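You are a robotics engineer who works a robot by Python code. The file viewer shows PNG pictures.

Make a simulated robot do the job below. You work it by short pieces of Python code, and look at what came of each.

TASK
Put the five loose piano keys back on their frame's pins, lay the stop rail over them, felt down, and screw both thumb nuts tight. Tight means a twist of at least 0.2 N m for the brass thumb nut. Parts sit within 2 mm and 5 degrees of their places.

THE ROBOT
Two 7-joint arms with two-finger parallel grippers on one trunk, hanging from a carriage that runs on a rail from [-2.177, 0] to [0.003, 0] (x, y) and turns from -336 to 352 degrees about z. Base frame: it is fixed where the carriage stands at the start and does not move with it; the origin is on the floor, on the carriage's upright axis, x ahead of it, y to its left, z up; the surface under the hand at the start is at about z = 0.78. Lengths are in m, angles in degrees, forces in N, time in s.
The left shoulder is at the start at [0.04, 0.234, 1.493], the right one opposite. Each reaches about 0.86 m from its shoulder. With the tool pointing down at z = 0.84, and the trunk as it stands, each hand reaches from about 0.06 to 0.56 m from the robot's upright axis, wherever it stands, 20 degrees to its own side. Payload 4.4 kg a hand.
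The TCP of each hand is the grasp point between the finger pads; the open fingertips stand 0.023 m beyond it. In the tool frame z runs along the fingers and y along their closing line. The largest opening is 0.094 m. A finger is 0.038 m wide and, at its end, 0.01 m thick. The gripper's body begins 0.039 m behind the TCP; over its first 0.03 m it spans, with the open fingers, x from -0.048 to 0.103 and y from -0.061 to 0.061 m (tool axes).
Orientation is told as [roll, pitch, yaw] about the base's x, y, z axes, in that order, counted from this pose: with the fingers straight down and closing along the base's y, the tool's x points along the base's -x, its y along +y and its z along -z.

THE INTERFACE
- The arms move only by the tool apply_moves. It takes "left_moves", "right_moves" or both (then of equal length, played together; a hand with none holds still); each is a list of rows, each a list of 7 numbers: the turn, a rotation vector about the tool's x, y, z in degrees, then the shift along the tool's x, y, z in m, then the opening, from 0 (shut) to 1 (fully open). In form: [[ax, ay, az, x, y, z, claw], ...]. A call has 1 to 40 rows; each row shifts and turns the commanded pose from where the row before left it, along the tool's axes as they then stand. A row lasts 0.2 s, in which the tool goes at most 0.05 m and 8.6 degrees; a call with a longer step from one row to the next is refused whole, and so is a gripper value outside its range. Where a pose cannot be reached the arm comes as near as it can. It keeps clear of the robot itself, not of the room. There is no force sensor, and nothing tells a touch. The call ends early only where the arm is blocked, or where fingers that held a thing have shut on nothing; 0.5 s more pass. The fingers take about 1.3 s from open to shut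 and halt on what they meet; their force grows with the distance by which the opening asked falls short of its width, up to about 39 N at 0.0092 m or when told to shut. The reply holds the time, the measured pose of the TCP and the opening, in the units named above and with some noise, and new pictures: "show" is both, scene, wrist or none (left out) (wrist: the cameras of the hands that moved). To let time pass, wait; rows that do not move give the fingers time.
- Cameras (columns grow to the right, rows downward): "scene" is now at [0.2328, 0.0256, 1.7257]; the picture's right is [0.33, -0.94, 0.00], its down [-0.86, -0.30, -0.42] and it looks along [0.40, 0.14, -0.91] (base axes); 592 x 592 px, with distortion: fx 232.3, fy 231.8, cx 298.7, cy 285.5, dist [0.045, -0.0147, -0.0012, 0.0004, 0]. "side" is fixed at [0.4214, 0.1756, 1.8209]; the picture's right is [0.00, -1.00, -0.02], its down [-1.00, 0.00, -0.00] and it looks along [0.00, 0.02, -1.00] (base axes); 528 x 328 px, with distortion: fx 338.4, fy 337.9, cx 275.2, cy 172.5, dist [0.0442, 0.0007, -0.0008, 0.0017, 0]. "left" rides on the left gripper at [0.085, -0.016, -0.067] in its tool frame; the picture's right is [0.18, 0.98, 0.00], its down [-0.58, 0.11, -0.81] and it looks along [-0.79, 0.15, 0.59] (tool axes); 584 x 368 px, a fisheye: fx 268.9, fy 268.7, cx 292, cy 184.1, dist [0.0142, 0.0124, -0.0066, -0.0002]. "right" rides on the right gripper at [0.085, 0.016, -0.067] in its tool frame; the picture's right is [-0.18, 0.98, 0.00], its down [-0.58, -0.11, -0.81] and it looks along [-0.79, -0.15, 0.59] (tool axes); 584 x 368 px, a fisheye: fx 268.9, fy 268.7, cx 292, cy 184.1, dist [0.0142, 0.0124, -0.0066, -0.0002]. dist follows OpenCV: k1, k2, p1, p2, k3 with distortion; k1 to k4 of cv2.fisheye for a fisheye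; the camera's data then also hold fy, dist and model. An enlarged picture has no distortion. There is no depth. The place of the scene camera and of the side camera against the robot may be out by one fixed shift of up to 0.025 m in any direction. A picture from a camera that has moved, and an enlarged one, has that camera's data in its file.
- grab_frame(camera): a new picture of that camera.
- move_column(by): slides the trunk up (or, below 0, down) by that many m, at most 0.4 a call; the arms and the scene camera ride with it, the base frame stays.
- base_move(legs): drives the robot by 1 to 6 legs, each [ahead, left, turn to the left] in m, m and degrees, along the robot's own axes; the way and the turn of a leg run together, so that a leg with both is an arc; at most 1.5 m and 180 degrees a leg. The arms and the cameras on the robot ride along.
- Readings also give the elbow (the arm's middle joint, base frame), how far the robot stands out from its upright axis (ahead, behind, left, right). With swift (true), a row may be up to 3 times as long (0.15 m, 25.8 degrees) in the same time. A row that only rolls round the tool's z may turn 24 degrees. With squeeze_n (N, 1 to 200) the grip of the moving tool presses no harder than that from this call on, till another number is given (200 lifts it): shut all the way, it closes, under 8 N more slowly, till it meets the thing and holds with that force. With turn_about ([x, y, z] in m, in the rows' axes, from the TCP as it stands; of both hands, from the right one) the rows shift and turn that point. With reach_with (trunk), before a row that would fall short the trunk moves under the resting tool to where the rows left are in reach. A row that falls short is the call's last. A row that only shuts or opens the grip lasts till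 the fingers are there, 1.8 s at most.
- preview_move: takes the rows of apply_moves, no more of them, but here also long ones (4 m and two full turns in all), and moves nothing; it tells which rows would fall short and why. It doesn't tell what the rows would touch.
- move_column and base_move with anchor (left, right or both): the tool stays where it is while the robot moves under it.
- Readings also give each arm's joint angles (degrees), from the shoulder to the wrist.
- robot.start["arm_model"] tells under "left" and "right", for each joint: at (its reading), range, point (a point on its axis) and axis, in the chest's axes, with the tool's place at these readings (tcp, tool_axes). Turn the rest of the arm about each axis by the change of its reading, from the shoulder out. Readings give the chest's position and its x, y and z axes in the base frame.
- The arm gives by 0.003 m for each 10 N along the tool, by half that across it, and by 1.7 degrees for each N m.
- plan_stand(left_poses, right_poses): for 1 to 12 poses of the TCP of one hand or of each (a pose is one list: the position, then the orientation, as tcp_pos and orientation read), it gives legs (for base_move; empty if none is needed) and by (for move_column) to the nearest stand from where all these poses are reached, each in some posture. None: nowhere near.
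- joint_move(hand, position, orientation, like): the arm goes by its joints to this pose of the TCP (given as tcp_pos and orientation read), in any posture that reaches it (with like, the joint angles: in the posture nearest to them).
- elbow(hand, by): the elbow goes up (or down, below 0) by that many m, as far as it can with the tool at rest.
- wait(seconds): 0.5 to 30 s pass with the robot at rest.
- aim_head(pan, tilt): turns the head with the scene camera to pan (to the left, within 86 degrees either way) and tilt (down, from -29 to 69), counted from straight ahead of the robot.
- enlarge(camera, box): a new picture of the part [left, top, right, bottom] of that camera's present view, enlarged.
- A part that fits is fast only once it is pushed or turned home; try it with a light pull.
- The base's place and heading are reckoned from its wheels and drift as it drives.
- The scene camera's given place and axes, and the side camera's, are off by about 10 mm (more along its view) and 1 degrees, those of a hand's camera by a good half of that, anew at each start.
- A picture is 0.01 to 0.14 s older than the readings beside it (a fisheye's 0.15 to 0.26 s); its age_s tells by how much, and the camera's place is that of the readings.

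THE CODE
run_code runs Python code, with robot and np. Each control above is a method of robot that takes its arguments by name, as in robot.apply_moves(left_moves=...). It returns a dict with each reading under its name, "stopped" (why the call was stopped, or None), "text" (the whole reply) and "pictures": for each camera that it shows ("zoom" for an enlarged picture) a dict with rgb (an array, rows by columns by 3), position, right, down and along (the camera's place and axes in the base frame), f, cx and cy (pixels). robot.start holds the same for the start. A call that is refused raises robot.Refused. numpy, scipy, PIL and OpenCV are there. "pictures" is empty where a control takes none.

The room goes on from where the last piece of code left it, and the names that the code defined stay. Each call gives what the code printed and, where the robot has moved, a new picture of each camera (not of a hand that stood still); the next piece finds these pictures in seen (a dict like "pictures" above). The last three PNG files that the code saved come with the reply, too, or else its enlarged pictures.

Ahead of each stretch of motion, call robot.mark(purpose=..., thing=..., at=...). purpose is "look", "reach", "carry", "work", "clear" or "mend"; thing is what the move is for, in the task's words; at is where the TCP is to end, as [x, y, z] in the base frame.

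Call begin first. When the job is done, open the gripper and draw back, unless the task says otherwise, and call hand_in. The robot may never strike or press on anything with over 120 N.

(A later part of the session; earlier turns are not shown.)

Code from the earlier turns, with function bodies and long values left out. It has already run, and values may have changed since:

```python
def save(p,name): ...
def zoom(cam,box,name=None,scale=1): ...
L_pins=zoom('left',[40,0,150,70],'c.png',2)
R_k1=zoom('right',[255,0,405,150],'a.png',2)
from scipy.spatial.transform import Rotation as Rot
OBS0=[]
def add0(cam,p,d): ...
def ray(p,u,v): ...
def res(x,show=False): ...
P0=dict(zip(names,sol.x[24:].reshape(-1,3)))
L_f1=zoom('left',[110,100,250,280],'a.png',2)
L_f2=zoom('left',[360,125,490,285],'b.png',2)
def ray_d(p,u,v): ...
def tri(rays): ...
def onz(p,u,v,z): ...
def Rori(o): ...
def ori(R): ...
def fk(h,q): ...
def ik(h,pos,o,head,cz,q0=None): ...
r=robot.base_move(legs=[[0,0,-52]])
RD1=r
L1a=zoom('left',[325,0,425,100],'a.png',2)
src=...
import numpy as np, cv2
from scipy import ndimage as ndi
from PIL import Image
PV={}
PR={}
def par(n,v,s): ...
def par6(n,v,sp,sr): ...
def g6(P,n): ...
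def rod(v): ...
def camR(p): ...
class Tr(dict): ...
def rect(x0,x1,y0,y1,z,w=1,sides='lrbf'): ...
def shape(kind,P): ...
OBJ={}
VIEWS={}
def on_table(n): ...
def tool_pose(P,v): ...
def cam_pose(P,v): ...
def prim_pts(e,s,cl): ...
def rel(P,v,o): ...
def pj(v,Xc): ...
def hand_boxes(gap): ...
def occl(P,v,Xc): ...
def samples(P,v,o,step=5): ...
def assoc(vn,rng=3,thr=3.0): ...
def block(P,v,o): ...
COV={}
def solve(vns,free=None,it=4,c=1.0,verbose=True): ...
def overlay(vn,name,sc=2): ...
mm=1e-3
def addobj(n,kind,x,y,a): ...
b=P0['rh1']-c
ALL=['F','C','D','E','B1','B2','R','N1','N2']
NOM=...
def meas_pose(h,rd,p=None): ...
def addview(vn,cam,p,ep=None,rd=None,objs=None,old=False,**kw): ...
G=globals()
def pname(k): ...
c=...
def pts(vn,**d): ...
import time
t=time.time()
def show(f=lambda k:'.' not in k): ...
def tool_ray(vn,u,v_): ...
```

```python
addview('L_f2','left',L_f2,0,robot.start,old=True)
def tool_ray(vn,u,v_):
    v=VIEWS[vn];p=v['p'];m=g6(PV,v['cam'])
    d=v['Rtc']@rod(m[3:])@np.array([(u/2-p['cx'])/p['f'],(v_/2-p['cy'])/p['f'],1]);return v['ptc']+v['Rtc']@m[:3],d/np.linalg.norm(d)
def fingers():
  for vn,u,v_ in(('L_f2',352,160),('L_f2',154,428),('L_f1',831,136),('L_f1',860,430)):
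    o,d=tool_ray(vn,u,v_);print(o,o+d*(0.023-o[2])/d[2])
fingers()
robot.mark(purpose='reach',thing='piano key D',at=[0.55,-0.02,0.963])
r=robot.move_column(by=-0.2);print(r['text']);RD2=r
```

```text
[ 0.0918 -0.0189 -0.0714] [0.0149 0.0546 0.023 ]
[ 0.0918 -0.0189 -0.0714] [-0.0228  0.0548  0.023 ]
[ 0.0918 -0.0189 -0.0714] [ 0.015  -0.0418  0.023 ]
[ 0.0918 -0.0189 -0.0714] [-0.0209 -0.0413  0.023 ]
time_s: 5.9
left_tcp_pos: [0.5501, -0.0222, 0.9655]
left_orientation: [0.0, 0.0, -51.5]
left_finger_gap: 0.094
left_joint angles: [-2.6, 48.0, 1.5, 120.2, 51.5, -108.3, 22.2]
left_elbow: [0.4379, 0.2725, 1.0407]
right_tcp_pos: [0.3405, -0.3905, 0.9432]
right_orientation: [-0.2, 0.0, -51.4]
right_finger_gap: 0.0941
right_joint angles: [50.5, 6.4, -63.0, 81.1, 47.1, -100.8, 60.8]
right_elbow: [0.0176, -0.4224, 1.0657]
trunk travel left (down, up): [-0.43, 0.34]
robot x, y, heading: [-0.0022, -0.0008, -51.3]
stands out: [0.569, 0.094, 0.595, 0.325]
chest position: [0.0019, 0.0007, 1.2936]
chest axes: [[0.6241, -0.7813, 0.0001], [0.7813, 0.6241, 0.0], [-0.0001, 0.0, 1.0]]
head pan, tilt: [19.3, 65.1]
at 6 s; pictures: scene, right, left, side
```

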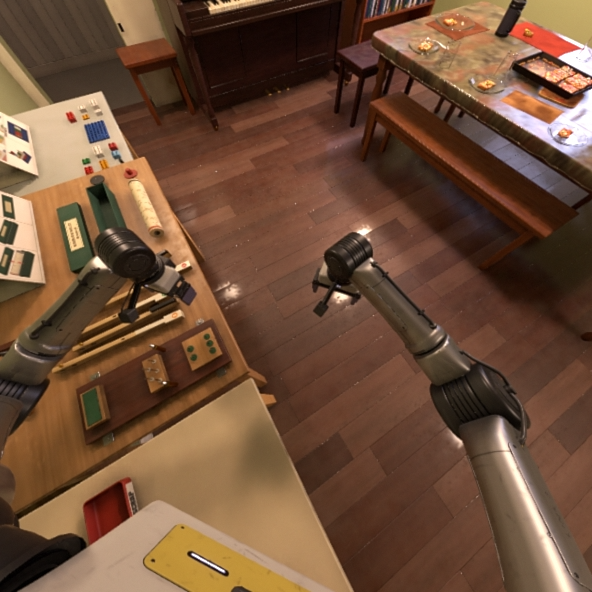

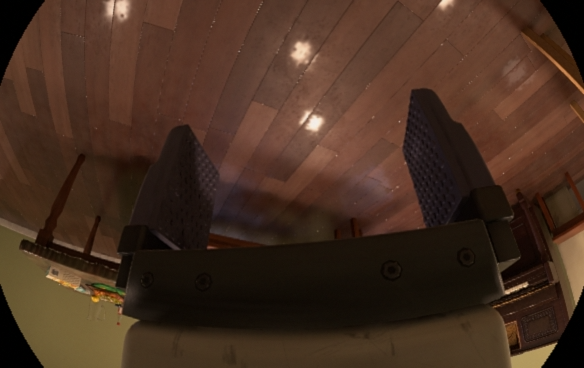

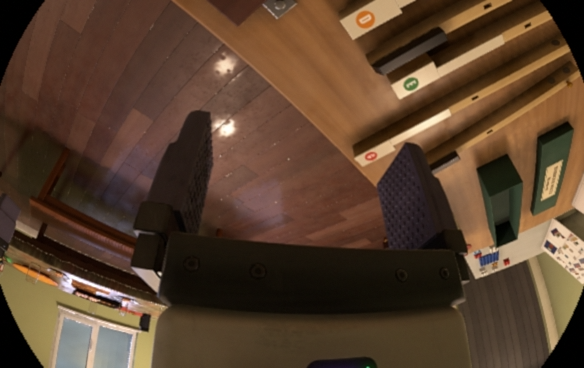

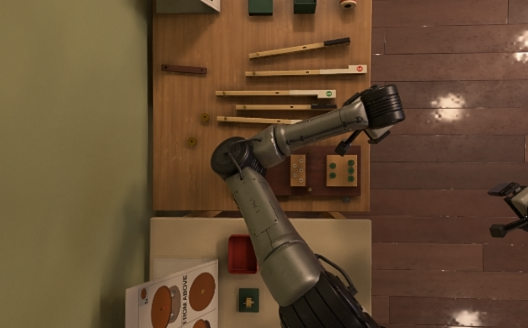

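```python
_shape0=shape
def shape(kind,P):
    if kind=='G':
        g=.047+P['gd'];x=P['gx'];z=P['gz']
        return [],[],dict(pn=(x,g,z),pf=(-x,g,z),mn=(x,-g,z),mf=(-x,-g,z))
    return _shape0(kind,P)
par('gd',.0004,.0006);par('gx',.0185,.0006);par('gz',.023,.0005)
OBJ['G']=('G',tool_pose)
for k in PR:
    if k.startswith('ep'): PR[k]=(0,.0006 if int(k[-1])<3 else .0013)
Lg1=zoom('left',[175,95,245,195],'a.png',2);Lg2=zoom('left',[365,130,435,200],'b.png',2)
L2a=zoom('left',[325,0,455,110],'c.png',2);L2b=zoom('left',[335,60,465,180]);L2c=zoom('left',[430,0,560,140])
C2a=zoom('scene',[135,310,233,408]);C2b=zoom('scene',[60,330,170,440])
for vn in('Lg1','Lg2'): addview(vn,'left',G[vn],2,RD2,objs=['G'])
for vn in('L2a','L2b','L2c'): addview(vn,'left',G[vn],2,RD2)
for vn in('C2a','C2b'): addview(vn,'scene',G[vn],2,RD2)
def conv(p,q,u,v): return (((u/2-p['cx'])/p['f']*q['f']+q['cx'])*2,((v/2-p['cy'])/p['f']*q['f']+q['cy'])*2)
print(conv(L_f2,Lg2,352,160),conv(L_f2,Lg2,154,428),conv(L_f1,Lg1,831,136),conv(L_f1,Lg1,860,430))
```

```text
(646.166425245732, 254.74785307811692) (171.47346094154136, 897.2615623383342) (602.712087912088, 229.68284023668627) (660.9204564666105, 819.7952662721892)
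at 6 s; pictures: a.png, b.png, c.png
```

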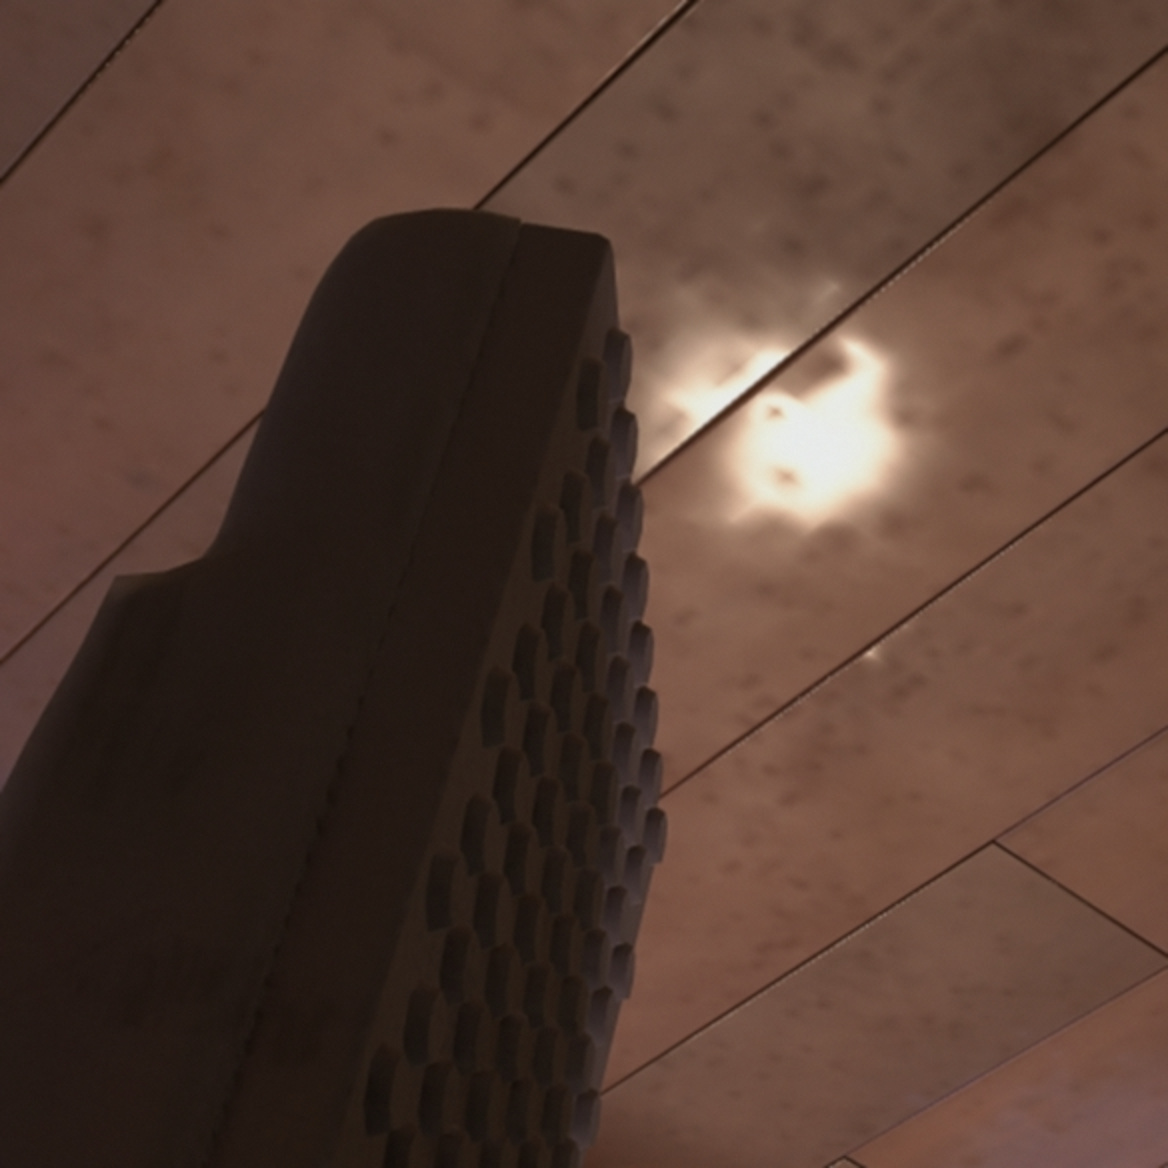

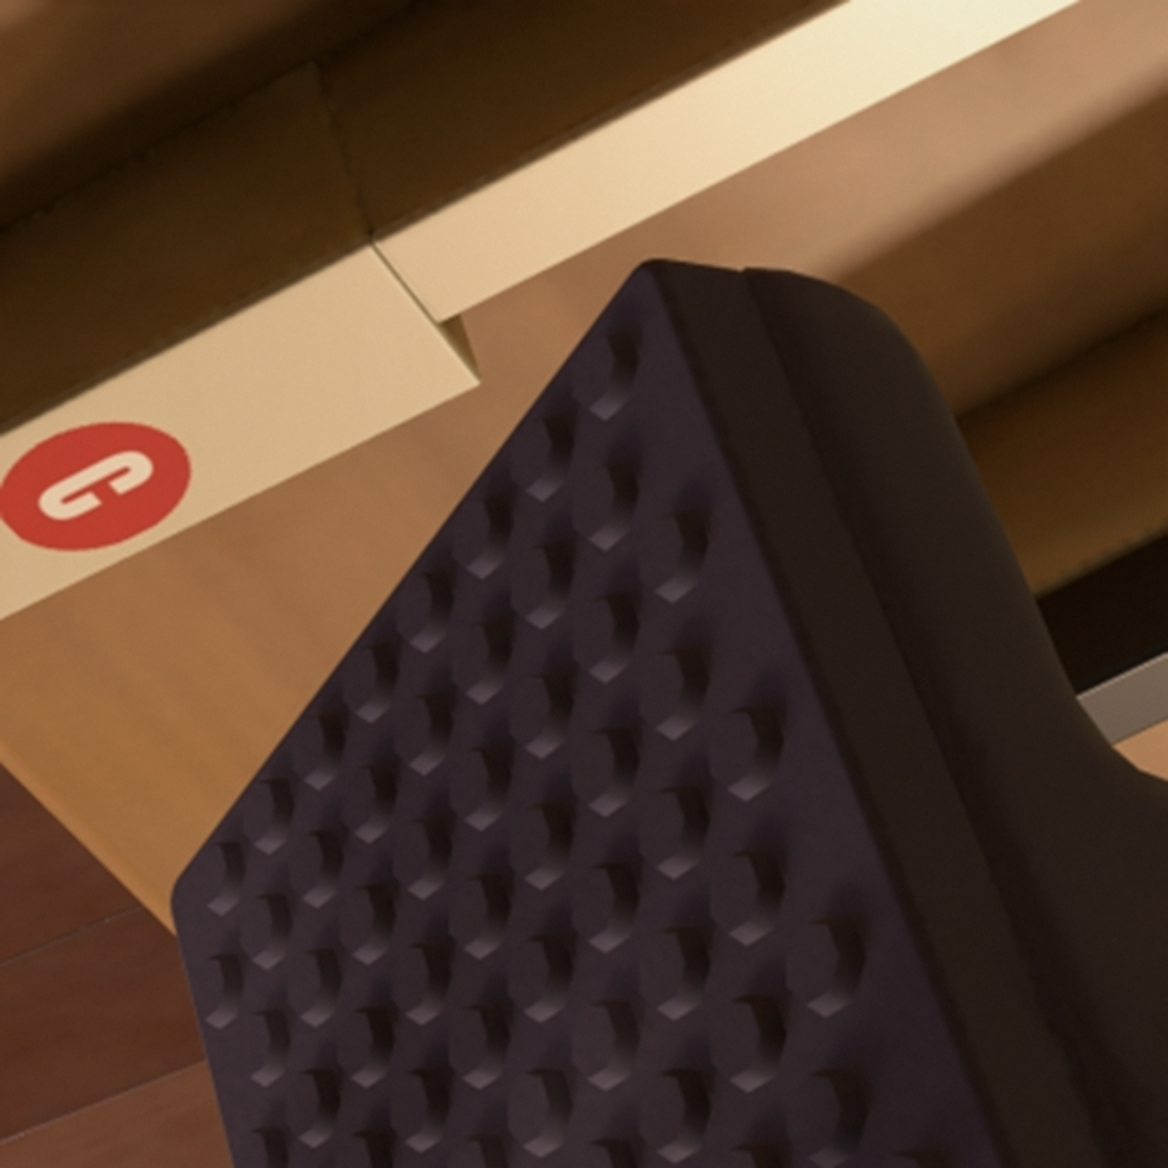

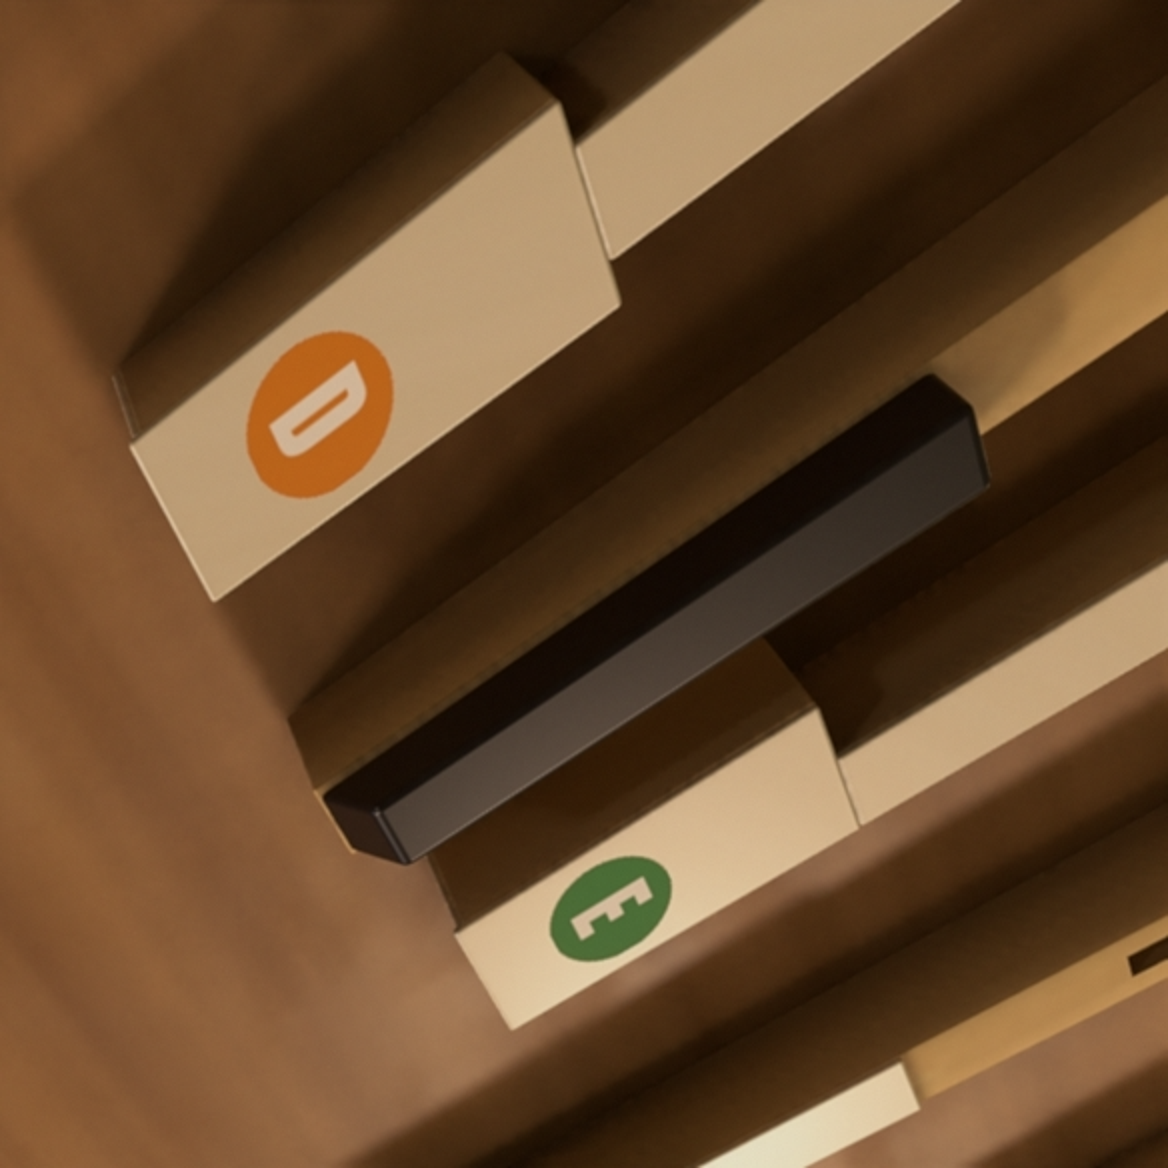

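```python
VIEWS['L_f1']['objs'].append('G');VIEWS['L_f2']['objs']=['G']
VIEWS['L_f2']['pts'].update({('G','pn'):(352,160),('G','pf'):(153,428)})
VIEWS['L_f1']['pts'].update({('G','mn'):conv(Lg1,L_f1,610,235),('G','mf'):conv(Lg1,L_f1,655,872)})
def coarse(vns,objs,keys,rng,n=13,blur=2.0):
    # grid search on a few parameters, using linearised pixel motion
    data=[]
    for vn in vns:
        v=VIEWS[vn];im=v['p']['rgb'].astype(float)
        gx=ndi.gaussian_filter(im,(blur,blur,0),order=(0,1,0));gy=ndi.gaussian_filter(im,(blur,blur,0),order=(1,0,0))
        for o in objs:
            if o not in v['objs']: continue
            S=samples(PV,v,o)
            if not S: continue
            def U():
                R,t,cl=rel(PV,v,o);E=shape(OBJ[o][0],PV)[0]
                return pj(v,np.vstack([prim_pts(E[i],s,cl) for i,s,_,_,_ in S])@R.T+t)
            u0=U();J=[]
            for k in keys:
                PV[k]+=1e-5;J.append((U()-u0)/1e-5);PV[k]-=1e-5
            tg=np.vstack([q[3] for q in S]);data.append((u0,np.array(J),np.c_[-tg[:,1],tg[:,0]],gx,gy))
    import itertools
    best=(-1,None)
    for d in itertools.product(*[np.linspace(-r,r,n) for r in rng]):
        s=0
        for u0,J,nr,gx,gy in data:
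            u=(u0+np.tensordot(d,J,1)).astype(int);x=np.clip(u[:,0],0,gx.shape[1]-1);y=np.clip(u[:,1],0,gx.shape[0]-1)
            s+=np.sqrt(np.linalg.norm(gx[y,x]*nr[:,:1]+gy[y,x]*nr[:,1:],axis=1)).sum()
        if s>best[0]: best=(s,d)
    for k,d in zip(keys,best[1]): PV[k]+=d
    return np.array(best[1])
def lock(vns,objs=None,rng=.004):
    ep='ep'+VIEWS[vns[0]]['ep']
    print('coarse',coarse(vns,objs or ALL,[f'{ep}.{i}' for i in range(3)],[rng]*3))
    for r_ in(6,4,2.5):
        for vn in vns: assoc(vn,r_)
        solve(vns,free=lambda k:k.startswith(ep+'.'),it=3,c=r_/2,verbose=r_<3)
def refit(vns,rngs=(2.5,1.5),allv=None):
    for r_ in rngs:
        for vn in vns: assoc(vn,r_)
        solve(allv or list(VIEWS),it=3,verbose=False)
    print(' '.join('%s:%d/%.2f'%(vn,len(r),np.median(abs(r))*.5) for vn in vns for r in [np.concatenate([block(PV,VIEWS[vn],o) for o in VIEWS[vn]['objs']])] if len(r)))
for c in('left','right'):
    for i in range(3): PR[f'{c}.{i}']=(0,.006)
solve(list(VIEWS),it=4,c=50);solve(list(VIEWS),it=2)
lock(['L2a','L2b','L2c']);lock(['C2a','C2b']);refit(['L2a','L2b','L2c','C2a','C2b'])
show(lambda k:not k.startswith('ep'));fingers()
```

```text
S_pins:313/0.08 S_k1:324/0.09 S_k2:256/0.11 S_k3:247/0.09 S_k4:196/0.10 S_rail:126/0.06 S_nuts:213/0.10 S_back:293/0.06 C_pins:477/0.11 C_a:653/0.08 L_pins:335/0.08 L_nuts:260/0.09 L_k1:653/0.08 L_f1:380/0.08 R_k1:689/0.07 R_k2:625/0.11 L1a:504/0.07 L1b:377/0.06 C1a:776/0.10 C1b:482/0.06 S_pins2:353/0.09 L_f2:4/0.52
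S_pins:313/0.07 S_k1:324/0.09 S_k2:256/0.10 S_k3:247/0.09 S_k4:196/0.10 S_rail:126/0.05 S_nuts:213/0.10 S_back:293/0.06 C_pins:477/0.11 C_a:653/0.07 L_pins:335/0.08 L_nuts:260/0.09 L_k1:653/0.08 L_f1:380/0.08 R_k1:689/0.07 R_k2:625/0.11 L1a:504/0.06 L1b:377/0.06 C1a:776/0.10 C1b:482/0.06 S_pins2:353/0.08 L_f2:4/0.11
coarse [-0.0007  0.0007 -0.0013]
L2a:415/0.21 L2b:377/0.25 L2c:621/0.08
coarse [ 0.     -0.0007 -0.0013]
C2a:474/0.11 C2b:508/0.13
L2a:414/0.13 L2b:381/0.14 L2c:621/0.08 C2a:473/0.09 C2b:500/0.10
kw=12.68(0.02)  kh=21.55(0.36)  kti=1.52(0.03)  kLb=184.17(0.32)  kLi=36.44(0.07)  kLh=121.50(2.00)  kLf=172.13(0.30)  khw=22.47(0.04)  khc=4.70(0.02)  sw=4.51(0.03)  sl=9.63(0.05)  bw=12.66(0.03)  bh=21.67(0.36)  bLb=166.18(0.29)  bLi=56.71(0.14)  bLf=135.21(0.30)  bLt=128.82(0.24)  bt=12.04(0.06)  btw=9.54(0.07)  pit=14.13(0.03)  yb=18.05(0.05)  zw=39.80(0.38)  rw=4.94(0.02)  rp=1.92(0.03)  zp=69.35(0.56)  fpit=23.55(0.06)  yfb=-93.30(0.17)  yfw=-146.47(0.26)  zg=29.66(0.38)  rg=9.42(0.03)  zf=46.49(0.70)  xpo=54.12(0.10)  ypo=-24.05(0.06)  zsh=67.88(0.41)  rsh=6.44(0.04)  zst=89.40(0.44)  rst=2.98(0.04)  rstt=2.99(0.07)  rhw=45.94(0.08)  bal0=-12.08(0.05)  bal1=29.95(0.07)  balz=37.37(0.38)  fr0=-164.59(0.29)  fr1=-76.57(0.14)  frz=25.57(0.38)  bk0=140.63(0.26)  bk1=184.72(0.33)  bkz=35.65(0.41)  fehw=41.55(0.09)  fe0=146.90(0.27)  fe1=180.49(0.32)  fez=39.03(0.40)  Rw=17.61(0.13)  Rl=136.28(0.37)  Rh=9.53(0.39)  Rs=54.07(0.11)  Rr=3.62(0.05)  Nh=12.57(0.38)  Nr=3.16(0.03)  NR=12.75(0.05)  zt=778.39(1.33)  F.x=430.70(1.16)  F.y=122.46(0.68)  F.a=0.06(2.16)  C.x=721.88(1.40)  C.y=104.71(1.01)  C.a=21.10(2.16)  D.x=577.10(1.22)  D.y=189.08(0.74)  D.a=-43.65(2.16)  E.x=661.58(1.29)  E.y=193.74(0.86)  E.a=5.89(2.16)  B1.x=619.18(1.27)  B1.y=150.59(0.83)  B1.a=0.92(2.16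)  B2.x=794.49(1.48)  B2.y=113.51(1.12)  B2.a=144.60(2.18)  R.x=735.87(1.42)  R.y=476.28(0.95)  R.a=-73.59(2.36)  N1.x=590.76(1.24)  N1.y=412.05(0.71)  N1.a=0.00(1.00)  N2.x=517.51(1.20)  N2.y=451.56(0.64)  N2.a=-0.00(1.00)  side.0=4.20(0.87)  side.1=-3.34(1.31)  side.2=12.29(1.54)  side.3=-4.68(0.83)  side.4=-2.98(0.74)  side.5=-4.93(2.15)  scene.0=-0.88(1.20)  scene.1=-1.49(1.44)  scene.2=24.63(1.44)  scene.3=10.84(0.81)  scene.4=-3.15(1.23)  scene.5=-20.37(2.12)  left.0=-7.27(1.05)  left.1=-4.20(0.81)  left.2=-9.03(1.27)  left.3=12.71(0.74)  left.4=2.89(1.87)  left.5=-2.48(1.38)  right.0=-4.23(1.79)  right.1=1.68(1.39)  right.2=7.04(1.53)  right.3=-4.47(1.35)  right.4=-4.50(2.39)  right.5=9.76(1.95)  old.x=-1.20(1.02)  old.y=-0.21(1.14)  old.a=-0.46(0.95)  gd=0.11(0.49)  gx=18.45(0.23)  gz=22.94(0.50)
[ 0.0929 -0.0247 -0.0693] [0.0175 0.0474 0.023 ]
[ 0.0929 -0.0247 -0.0693] [-0.0195  0.0478  0.023 ]
[ 0.0929 -0.0247 -0.0693] [ 0.0176 -0.0469  0.023 ]
[ 0.0929 -0.0247 -0.0693] [-0.0177 -0.0465  0.023 ]
at 6 s; pictures: none, as the robot has not moved
```

```python
from scipy.interpolate import CubicSpline
CMD=dict(zip(('R','p'),tool_pose(PV,VIEWS['L2a'])));CMD['g']=1.0
print(CMD['p'],ori(CMD['R']))
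LOG=[]
def rows_from(poses):
    R,p=CMD['R'],CMD['p'];rows=[]
    for Rn,pn,g in poses:
        rows.append([*np.degrees(Rot.from_matrix(R.T@Rn).as_rotvec()),*(R.T@(pn-p)),float(np.clip(g,0,1))]);R,p=Rn,pn
    return [[float(x) for x in r] for r in rows]
def path(way,R1=None,g=None,v=.035,w=7.0,rad=.03,rspan=(0,1),gspan=(0,.6),nmin=1,ease=True):
    P=[CMD['p']]+[np.array(q,float) for q in way];R0_=CMD['R'];R1=R0_ if R1 is None else R1;g=CMD['g'] if g is None else g
    Q=[P[0]]
    for i in range(1,len(P)-1):
        a,b=P[i-1]-P[i],P[i+1]-P[i];la,lb=np.linalg.norm(a),np.linalg.norm(b)
        A=P[i]+a/la*min(rad,la*.5);B=P[i]+b/lb*min(rad,lb*.5)
        Q+=[(1-t)**2*A+2*t*(1-t)*P[i]+t*t*B for t in np.linspace(0,1,12)]
    Q=np.array(Q+[P[-1]]);cum=np.r_[0,np.cumsum(np.linalg.norm(np.diff(Q,axis=0),axis=1)+1e-12)]
    rv=Rot.from_matrix(R0_.T@R1).as_rotvec();ang=np.degrees(np.linalg.norm(rv))/(rspan[1]-rspan[0])
    m=max(cum[-1]/v,ang/w);n=max(nmin,int(np.ceil(m)))
    while True:
        sp=np.array([min(1,(i+1)/2.5,(n-i)/3) for i in range(n)]) if ease and n>2 else np.ones(n)
        if sp.max()/sp.sum()*m<=1.001: break
        n+=1
    S=np.cumsum(sp)/sp.sum();out=[]
    for s in S:
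        fr=np.clip((s-rspan[0])/(rspan[1]-rspan[0]),0,1)
        out.append((R0_@rod(rv*fr),np.array([np.interp(s*cum[-1],cum,Q[:,j]) for j in range(3)]),g if s>=gspan[0] else CMD['g']))
    return out
def run(poses,**kw):
    global RD
    rows=rows_from(poses)
    RD=robot.apply_moves(left_moves=rows,**kw)
    CMD['R'],CMD['p'],CMD['g']=poses[-1]
    LOG.append((dict(CMD),RD))
    print('n',len(rows),'t',RD['time_s'],'stopped',RD['stopped'],'| cmd',CMD['p'],np.round(ori(CMD['R']),2),'| read',RD['left_tcp_pos'],RD['left_orientation'],'gap',RD['left_finger_gap'],'\n  q',RD['left_joint angles'],'elbow',RD['left_elbow'],'chest',RD['chest position'])
    return RD
def prev(poses): print(robot.preview_move(left_moves=rows_from(poses))['text'])
def key_grasp(n,ahead,z):
    R,t=OBJ[n][1](PV,None);return Rori([0,0,-90+np.degrees(PV[n+'.a'])]),t+R@np.array([0,-ahead,z])
Rg,pg=key_grasp('D',.060,.033)
ps=path([pg+[0,0,.04]],Rg,g=.030/.094);prev(ps)
robot.mark(purpose='reach',thing='piano key D',at=list(map(float,pg)))
run(ps);
```

```text
[ 0.551  -0.0211  0.9649] [  0.0022   0.0139 -51.3115]
every row is in reach
n 8 t 8.0 stopped None | cmd [0.5745 0.1291 0.8514] [  0.    0.  -92.5] | read [0.5735, 0.1295, 0.8478] [-0.1, 0.1, -92.8] gap 0.0298 
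  q [-36.8, 59.1, 11.3, 108.2, 56.1, -72.5, -30.8] elbow [0.4078, 0.3867, 1.1242] chest [0.0018, 0.0007, 1.2934]
at 8 s; pictures: scene, left, side
```

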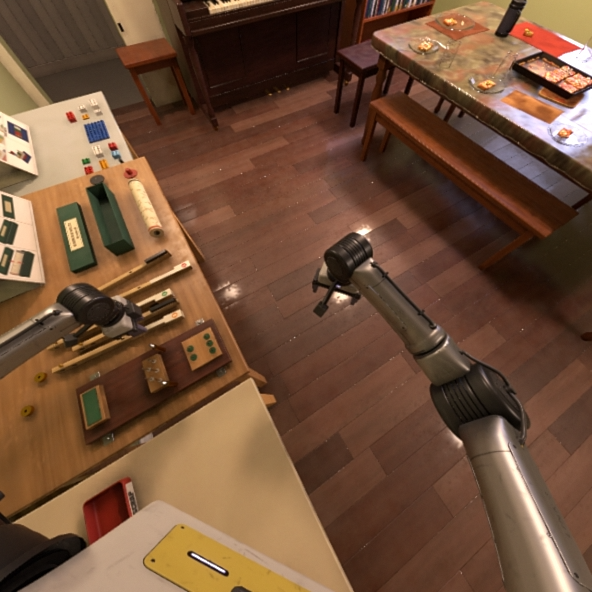

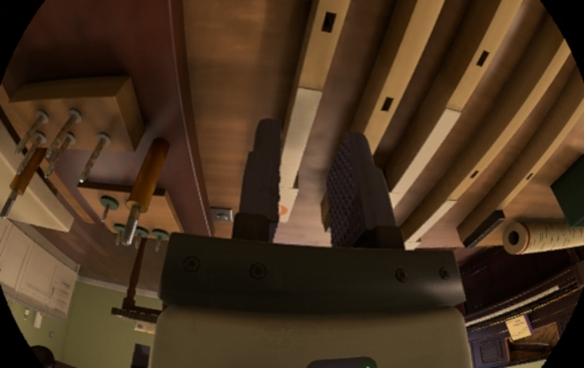

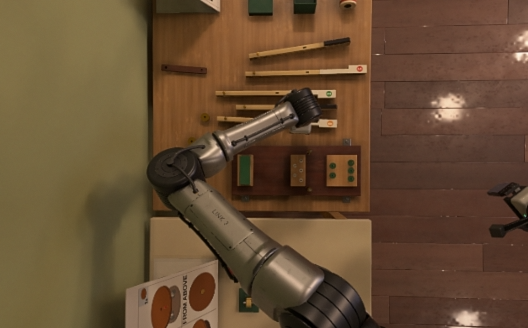

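```python
EP=[2]
def snap(boxes,cam='left',objs=None,names=('a.png','b.png','c.png'),new=True,**kw):
    if new: EP[0]+=1
    out=[];k=len([n for n in VIEWS if n.startswith(f'{cam}{EP[0]}_')])
    for i,b in enumerate(boxes):
        vn=f'{cam}{EP[0]}_{k+i}';p=zoom(cam,b,names[i] if names and i<len(names) else None,2)
        addview(vn,cam,p,EP[0],RD,objs=objs,**kw);out.append(vn)
    return out
def fkpose(rd,h='left'):
    p,R,_=fk(h,rd[h+'_joint angles']);Rc=np.array(rd['chest axes']).T;return Rc@R,Rc@p+rd['chest position']
def state(vn):
    R,p=tool_pose(PV,VIEWS[vn]);print('tool est',p,np.round(ori(R),2),'est-cmd mm',np.round((p-CMD['p'])*1e3,2),'deg',np.round(np.degrees(Rot.from_matrix(R@CMD['R'].T).as_rotvec()),2),'ep',np.round(g6(PV,'ep'+VIEWS[vn]['ep'])*1e3,2));return R,p
vs=snap([[250,0,430,150],[60,100,200,260],[305,0,355,50],[400,20,560,180]])
for vn in vs: print(VIEWS[vn]['p']['position'],VIEWS[vn]['p']['f'])
lock([vs[0],vs[1],vs[3]]);refit(vs);state(vs[0]);print(fkpose(RD)[1],fkpose(RD2)[1])
show(lambda k:not k.startswith('ep'))
overlay(vs[0],'a.png');overlay(vs[1],'b.png');overlay(vs[2],'c.png')
```

```text
[0.5622 0.2161 0.9178] 678.6
[0.5622 0.2161 0.9178] 697.4
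[0.5622 0.2161 0.9178] 2068.7
[0.5622 0.2161 0.9178] 274.4
coarse [ 0.002   0.002  -0.0007]
left3_0:260/0.24 left3_1:360/0.26 left3_3:366/0.12
left3_0:260/0.14 left3_1:358/0.14 left3_2:107/0.14 left3_3:366/0.13
tool est [0.574  0.1304 0.8489] [  0.03   0.16 -92.72] est-cmd mm [-0.44  1.25 -2.48] deg [ 0.16 -0.04 -0.22] ep [ 0.27  0.17 -0.14  1.42 -2.14 -0.4 ]
[0.5756 0.1299 0.8483] [ 0.553  -0.0212  0.9642]
kw=12.59(0.02)  kh=21.61(0.37)  kti=1.50(0.02)  kLb=183.57(0.20)  kLi=36.28(0.04)  kLh=121.48(2.00)  kLf=171.49(0.18)  khw=22.39(0.03)  khc=4.69(0.02)  sw=4.62(0.01)  sl=9.75(0.01)  bw=12.58(0.02)  bh=21.70(0.37)  bLb=165.63(0.18)  bLi=56.50(0.11)  bLf=134.71(0.24)  bLt=128.34(0.16)  bt=11.99(0.06)  btw=9.50(0.07)  pit=14.08(0.02)  yb=18.01(0.03)  zw=39.84(0.37)  rw=4.92(0.02)  rp=1.97(0.01)  zp=69.23(0.55)  fpit=23.47(0.04)  yfb=-93.01(0.11)  yfw=-145.98(0.16)  zg=29.80(0.37)  rg=9.36(0.02)  zf=46.46(0.70)  xpo=53.94(0.06)  ypo=-24.00(0.04)  zsh=67.78(0.38)  rsh=6.44(0.03)  zst=89.22(0.38)  rst=2.96(0.03)  rstt=2.98(0.06)  rhw=45.81(0.05)  bal0=-12.04(0.04)  bal1=29.89(0.05)  balz=37.18(0.37)  fr0=-164.04(0.19)  fr1=-76.34(0.09)  frz=25.58(0.37)  bk0=140.19(0.18)  bk1=184.16(0.22)  bkz=35.56(0.41)  fehw=41.41(0.07)  fe0=146.44(0.19)  fe1=179.92(0.21)  fez=38.97(0.40)  Rw=17.54(0.12)  Rl=135.82(0.32)  Rh=9.62(0.39)  Rs=53.89(0.08)  Rr=3.60(0.04)  Nh=12.67(0.39)  Nr=3.15(0.03)  NR=12.71(0.05)  zt=780.57(1.00)  F.x=428.92(0.62)  F.y=123.25(0.51)  F.a=0.60(1.55)  C.x=719.02(0.63)  C.y=105.74(0.56)  C.a=21.50(1.57)  D.x=574.74(0.62)  D.y=189.71(0.46)  D.a=-43.09(1.55)  E.x=658.92(0.63)  E.y=194.41(0.49)  E.a=6.38(1.56)  B1.x=616.71(0.61)  B1.y=151.40(0.48)  B1.a=1.37(1.56)  B2.x=791.35(0.66)  B2.y=114.55(0.62)  B2.a=145.02(1.60)  R.x=732.78(0.85)  R.y=476.04(0.60)  R.a=-73.07(1.84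)  N1.x=588.23(0.77)  N1.y=411.97(0.48)  N1.a=-0.00(1.00)  N2.x=515.23(0.81)  N2.y=451.33(0.48)  N2.a=0.00(1.00)  side.0=4.04(0.78)  side.1=-2.85(0.97)  side.2=13.34(1.40)  side.3=-6.01(0.79)  side.4=-3.43(0.67)  side.5=-5.49(1.54)  scene.0=-1.74(0.93)  scene.1=-0.24(1.03)  scene.2=24.65(1.20)  scene.3=10.37(0.79)  scene.4=-3.76(1.01)  scene.5=-20.92(1.60)  left.0=-7.54(0.62)  left.1=-4.53(0.78)  left.2=-11.29(0.73)  left.3=13.67(0.61)  left.4=3.95(1.36)  left.5=-1.84(1.05)  right.0=-3.96(1.06)  right.1=0.67(1.33)  right.2=4.44(0.96)  right.3=-4.20(1.35)  right.4=-3.73(1.98)  right.5=9.58(1.71)  old.x=-0.24(0.94)  old.y=0.05(0.64)  old.a=-0.59(0.91)  gd=0.63(0.41)  gx=18.65(0.20)  gz=22.96(0.50)
at 8 s; pictures: a.png, b.png, c.png
```

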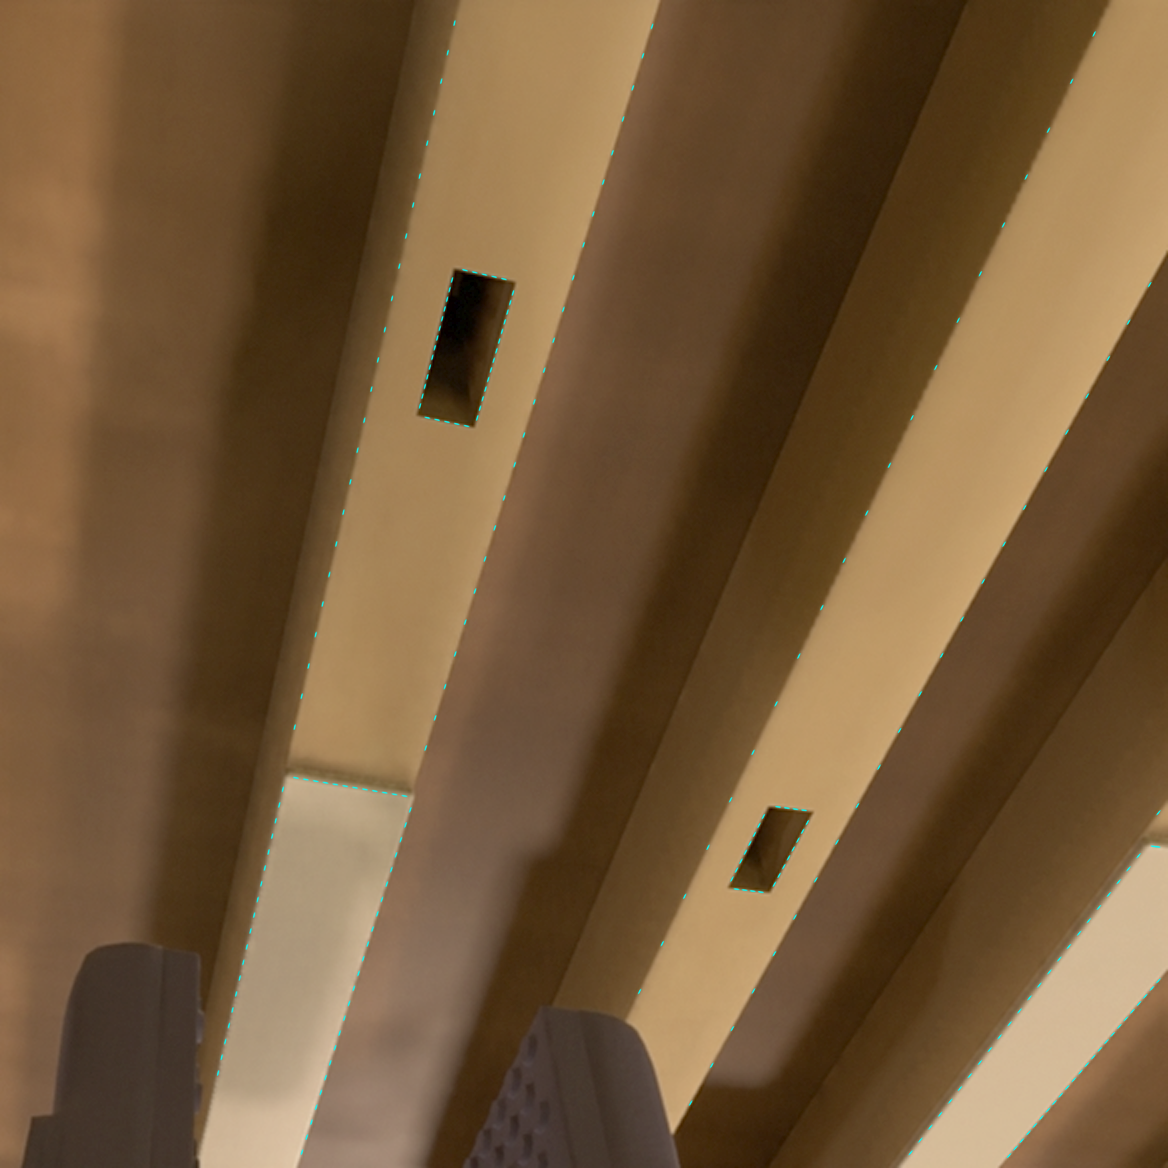

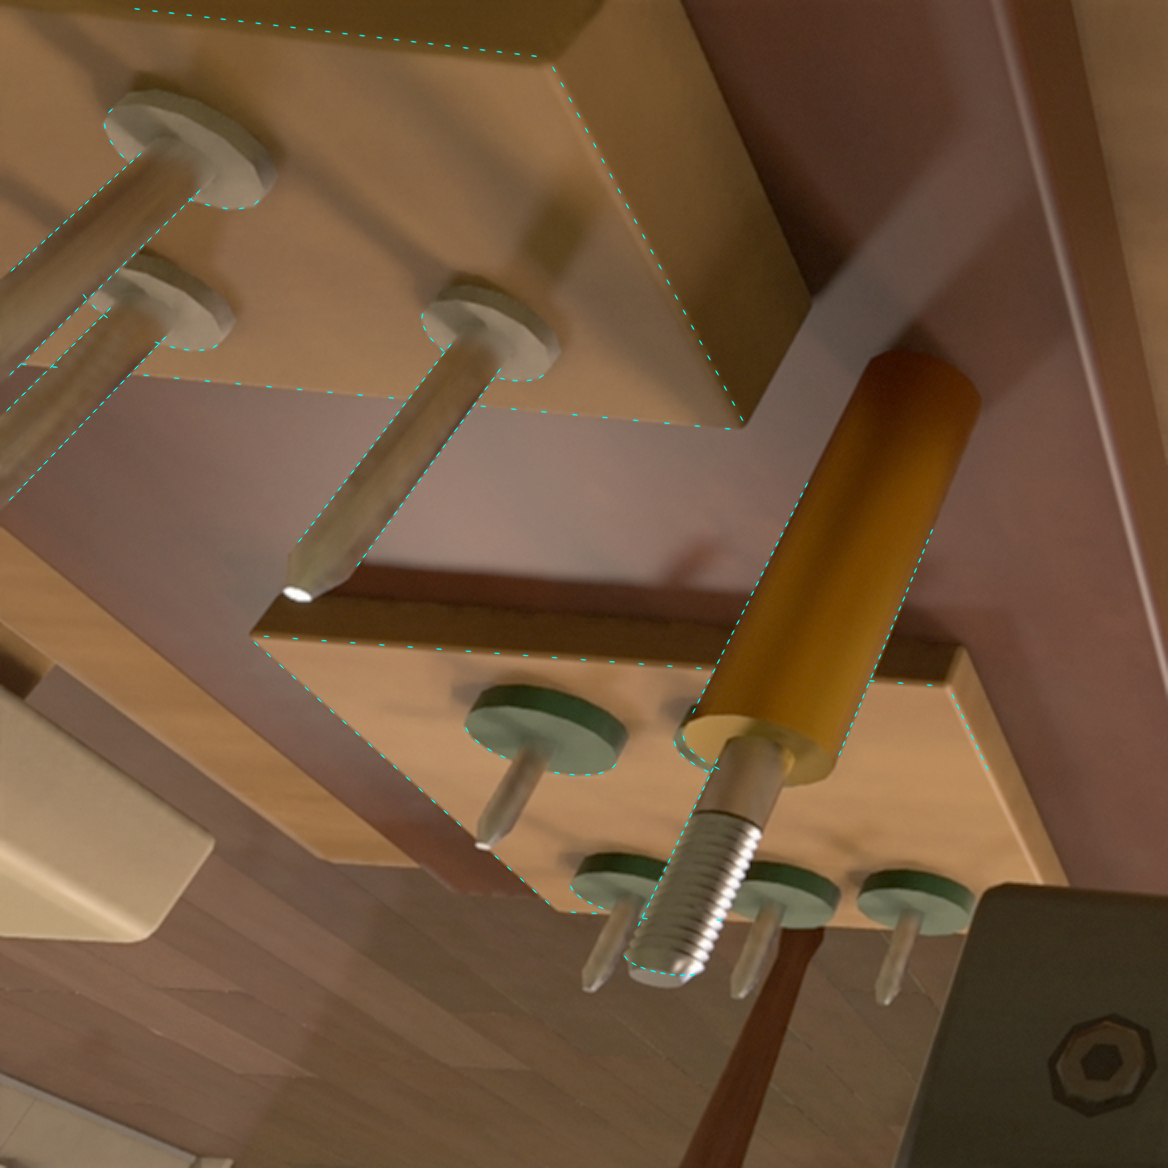

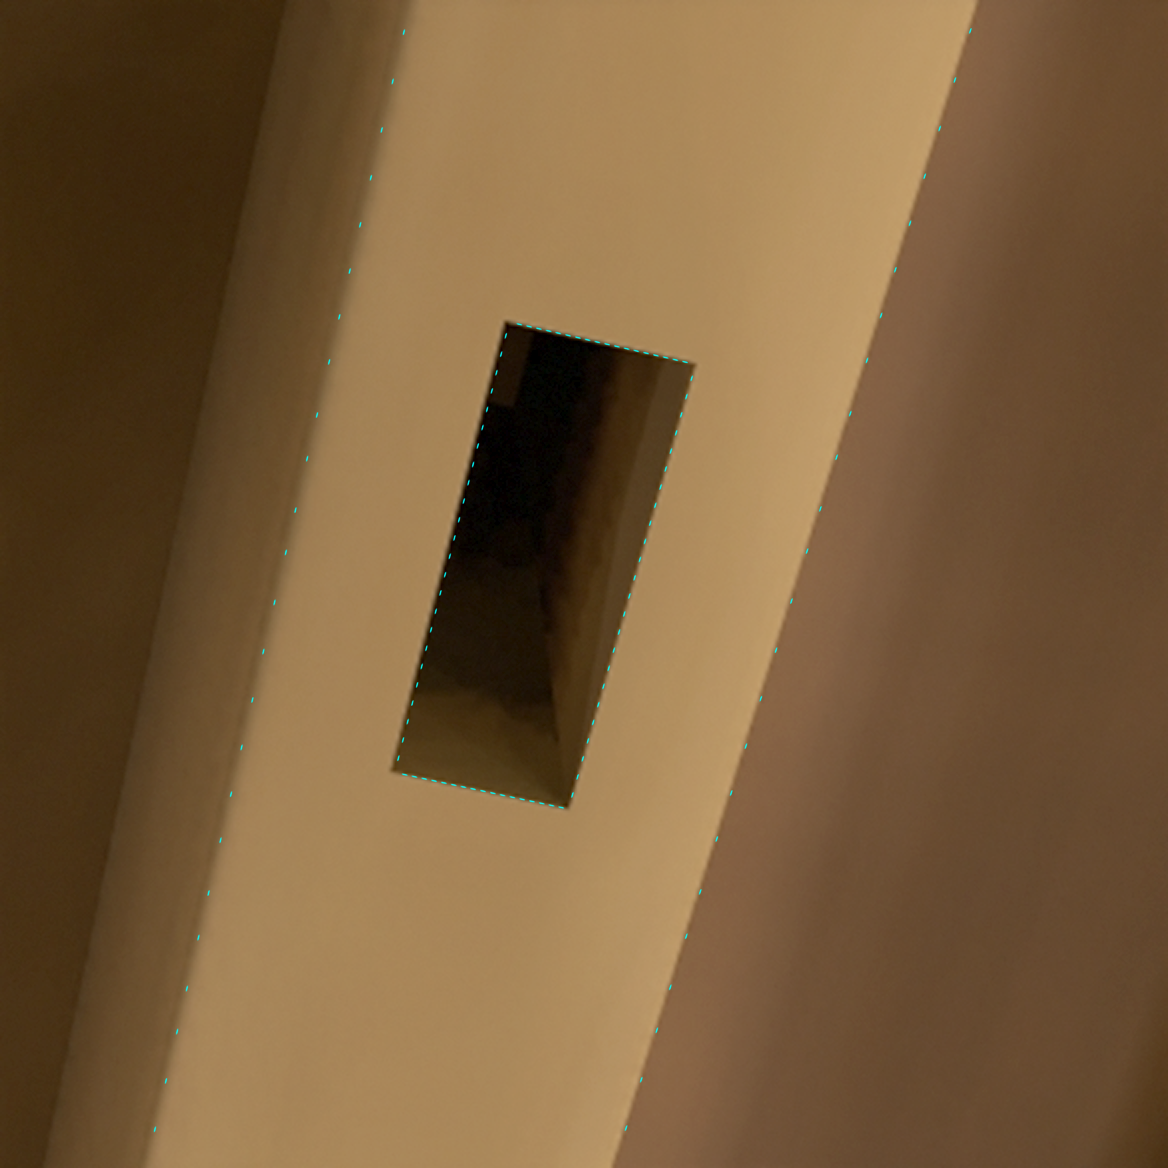

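```python
# half-pixel convention check
def pj(v,Xc):
    p=v['p'];z=np.maximum(Xc[:,2],1e-4)
    return np.c_[p['f']*Xc[:,0]/z+p['cx']+DUV[0],p['f']*Xc[:,1]/z+p['cy']+DUV[1]]
def cost(): return sum(np.log1p(block(PV,v,o)**2).sum() for v in VIEWS.values() for o in v['objs'])
for DUV in([.5,.5],[-.5,-.5],[.25,.25],[0,0]):
    solve(list(VIEWS),it=3,verbose=False);print(DUV,cost())
```

```text
[0.5, 0.5] 1421.9418409007649
[-0.5, -0.5] 1874.9712443391581
[0.25, 0.25] 1245.5344494853196
[0, 0] 1277.5372403133306
at 8 s; pictures: none, as the robot has not moved
```

```python
DUV=[.15,.15];solve(list(VIEWS),it=3,verbose=False)
def set_bias(vn):
    global BP,BR
    R,p=state(vn);BP=p-CMD['p'];BR=R@CMD['R'].T
def tocmd(R,p): return BR.T@R,p-BP
set_bias(vs[0])
Rg,pg=key_grasp('D',.060,.033);Rc_,pc_=tocmd(Rg,pg)
robot.mark(purpose='reach',thing='piano key D',at=list(map(float,pg)))
ps=path([pc_],Rc_,g=.022/.094,v=.015)
run(ps+[(Rc_,pc_,0.0)]);
vs=snap([[250,0,430,150],[60,100,200,260],[400,20,560,180]],objs=[o for o in ALL if o!='D'],occ=['D'])
```

```text
tool est [0.5741 0.1304 0.8489] [  0.03   0.16 -92.72] est-cmd mm [-0.42  1.26 -2.44] deg [ 0.16 -0.03 -0.22] ep [ 0.28  0.18 -0.1   1.44 -2.11 -0.29]
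n 5 t 9.8 stopped None | cmd [0.5726 0.1285 0.8161] [ -0.03  -0.16 -92.25] | read [0.572, 0.1279, 0.8142] [-0.2, 0.0, -92.1] gap 0.0123 
  q [-32.1, 56.7, 5.3, 103.5, 53.5, -70.1, -31.9] elbow [0.4017, 0.3746, 1.1057] chest [0.0018, 0.0008, 1.2934]
at 10 s; pictures: scene, left, side, a.png, b.png, c.png
```

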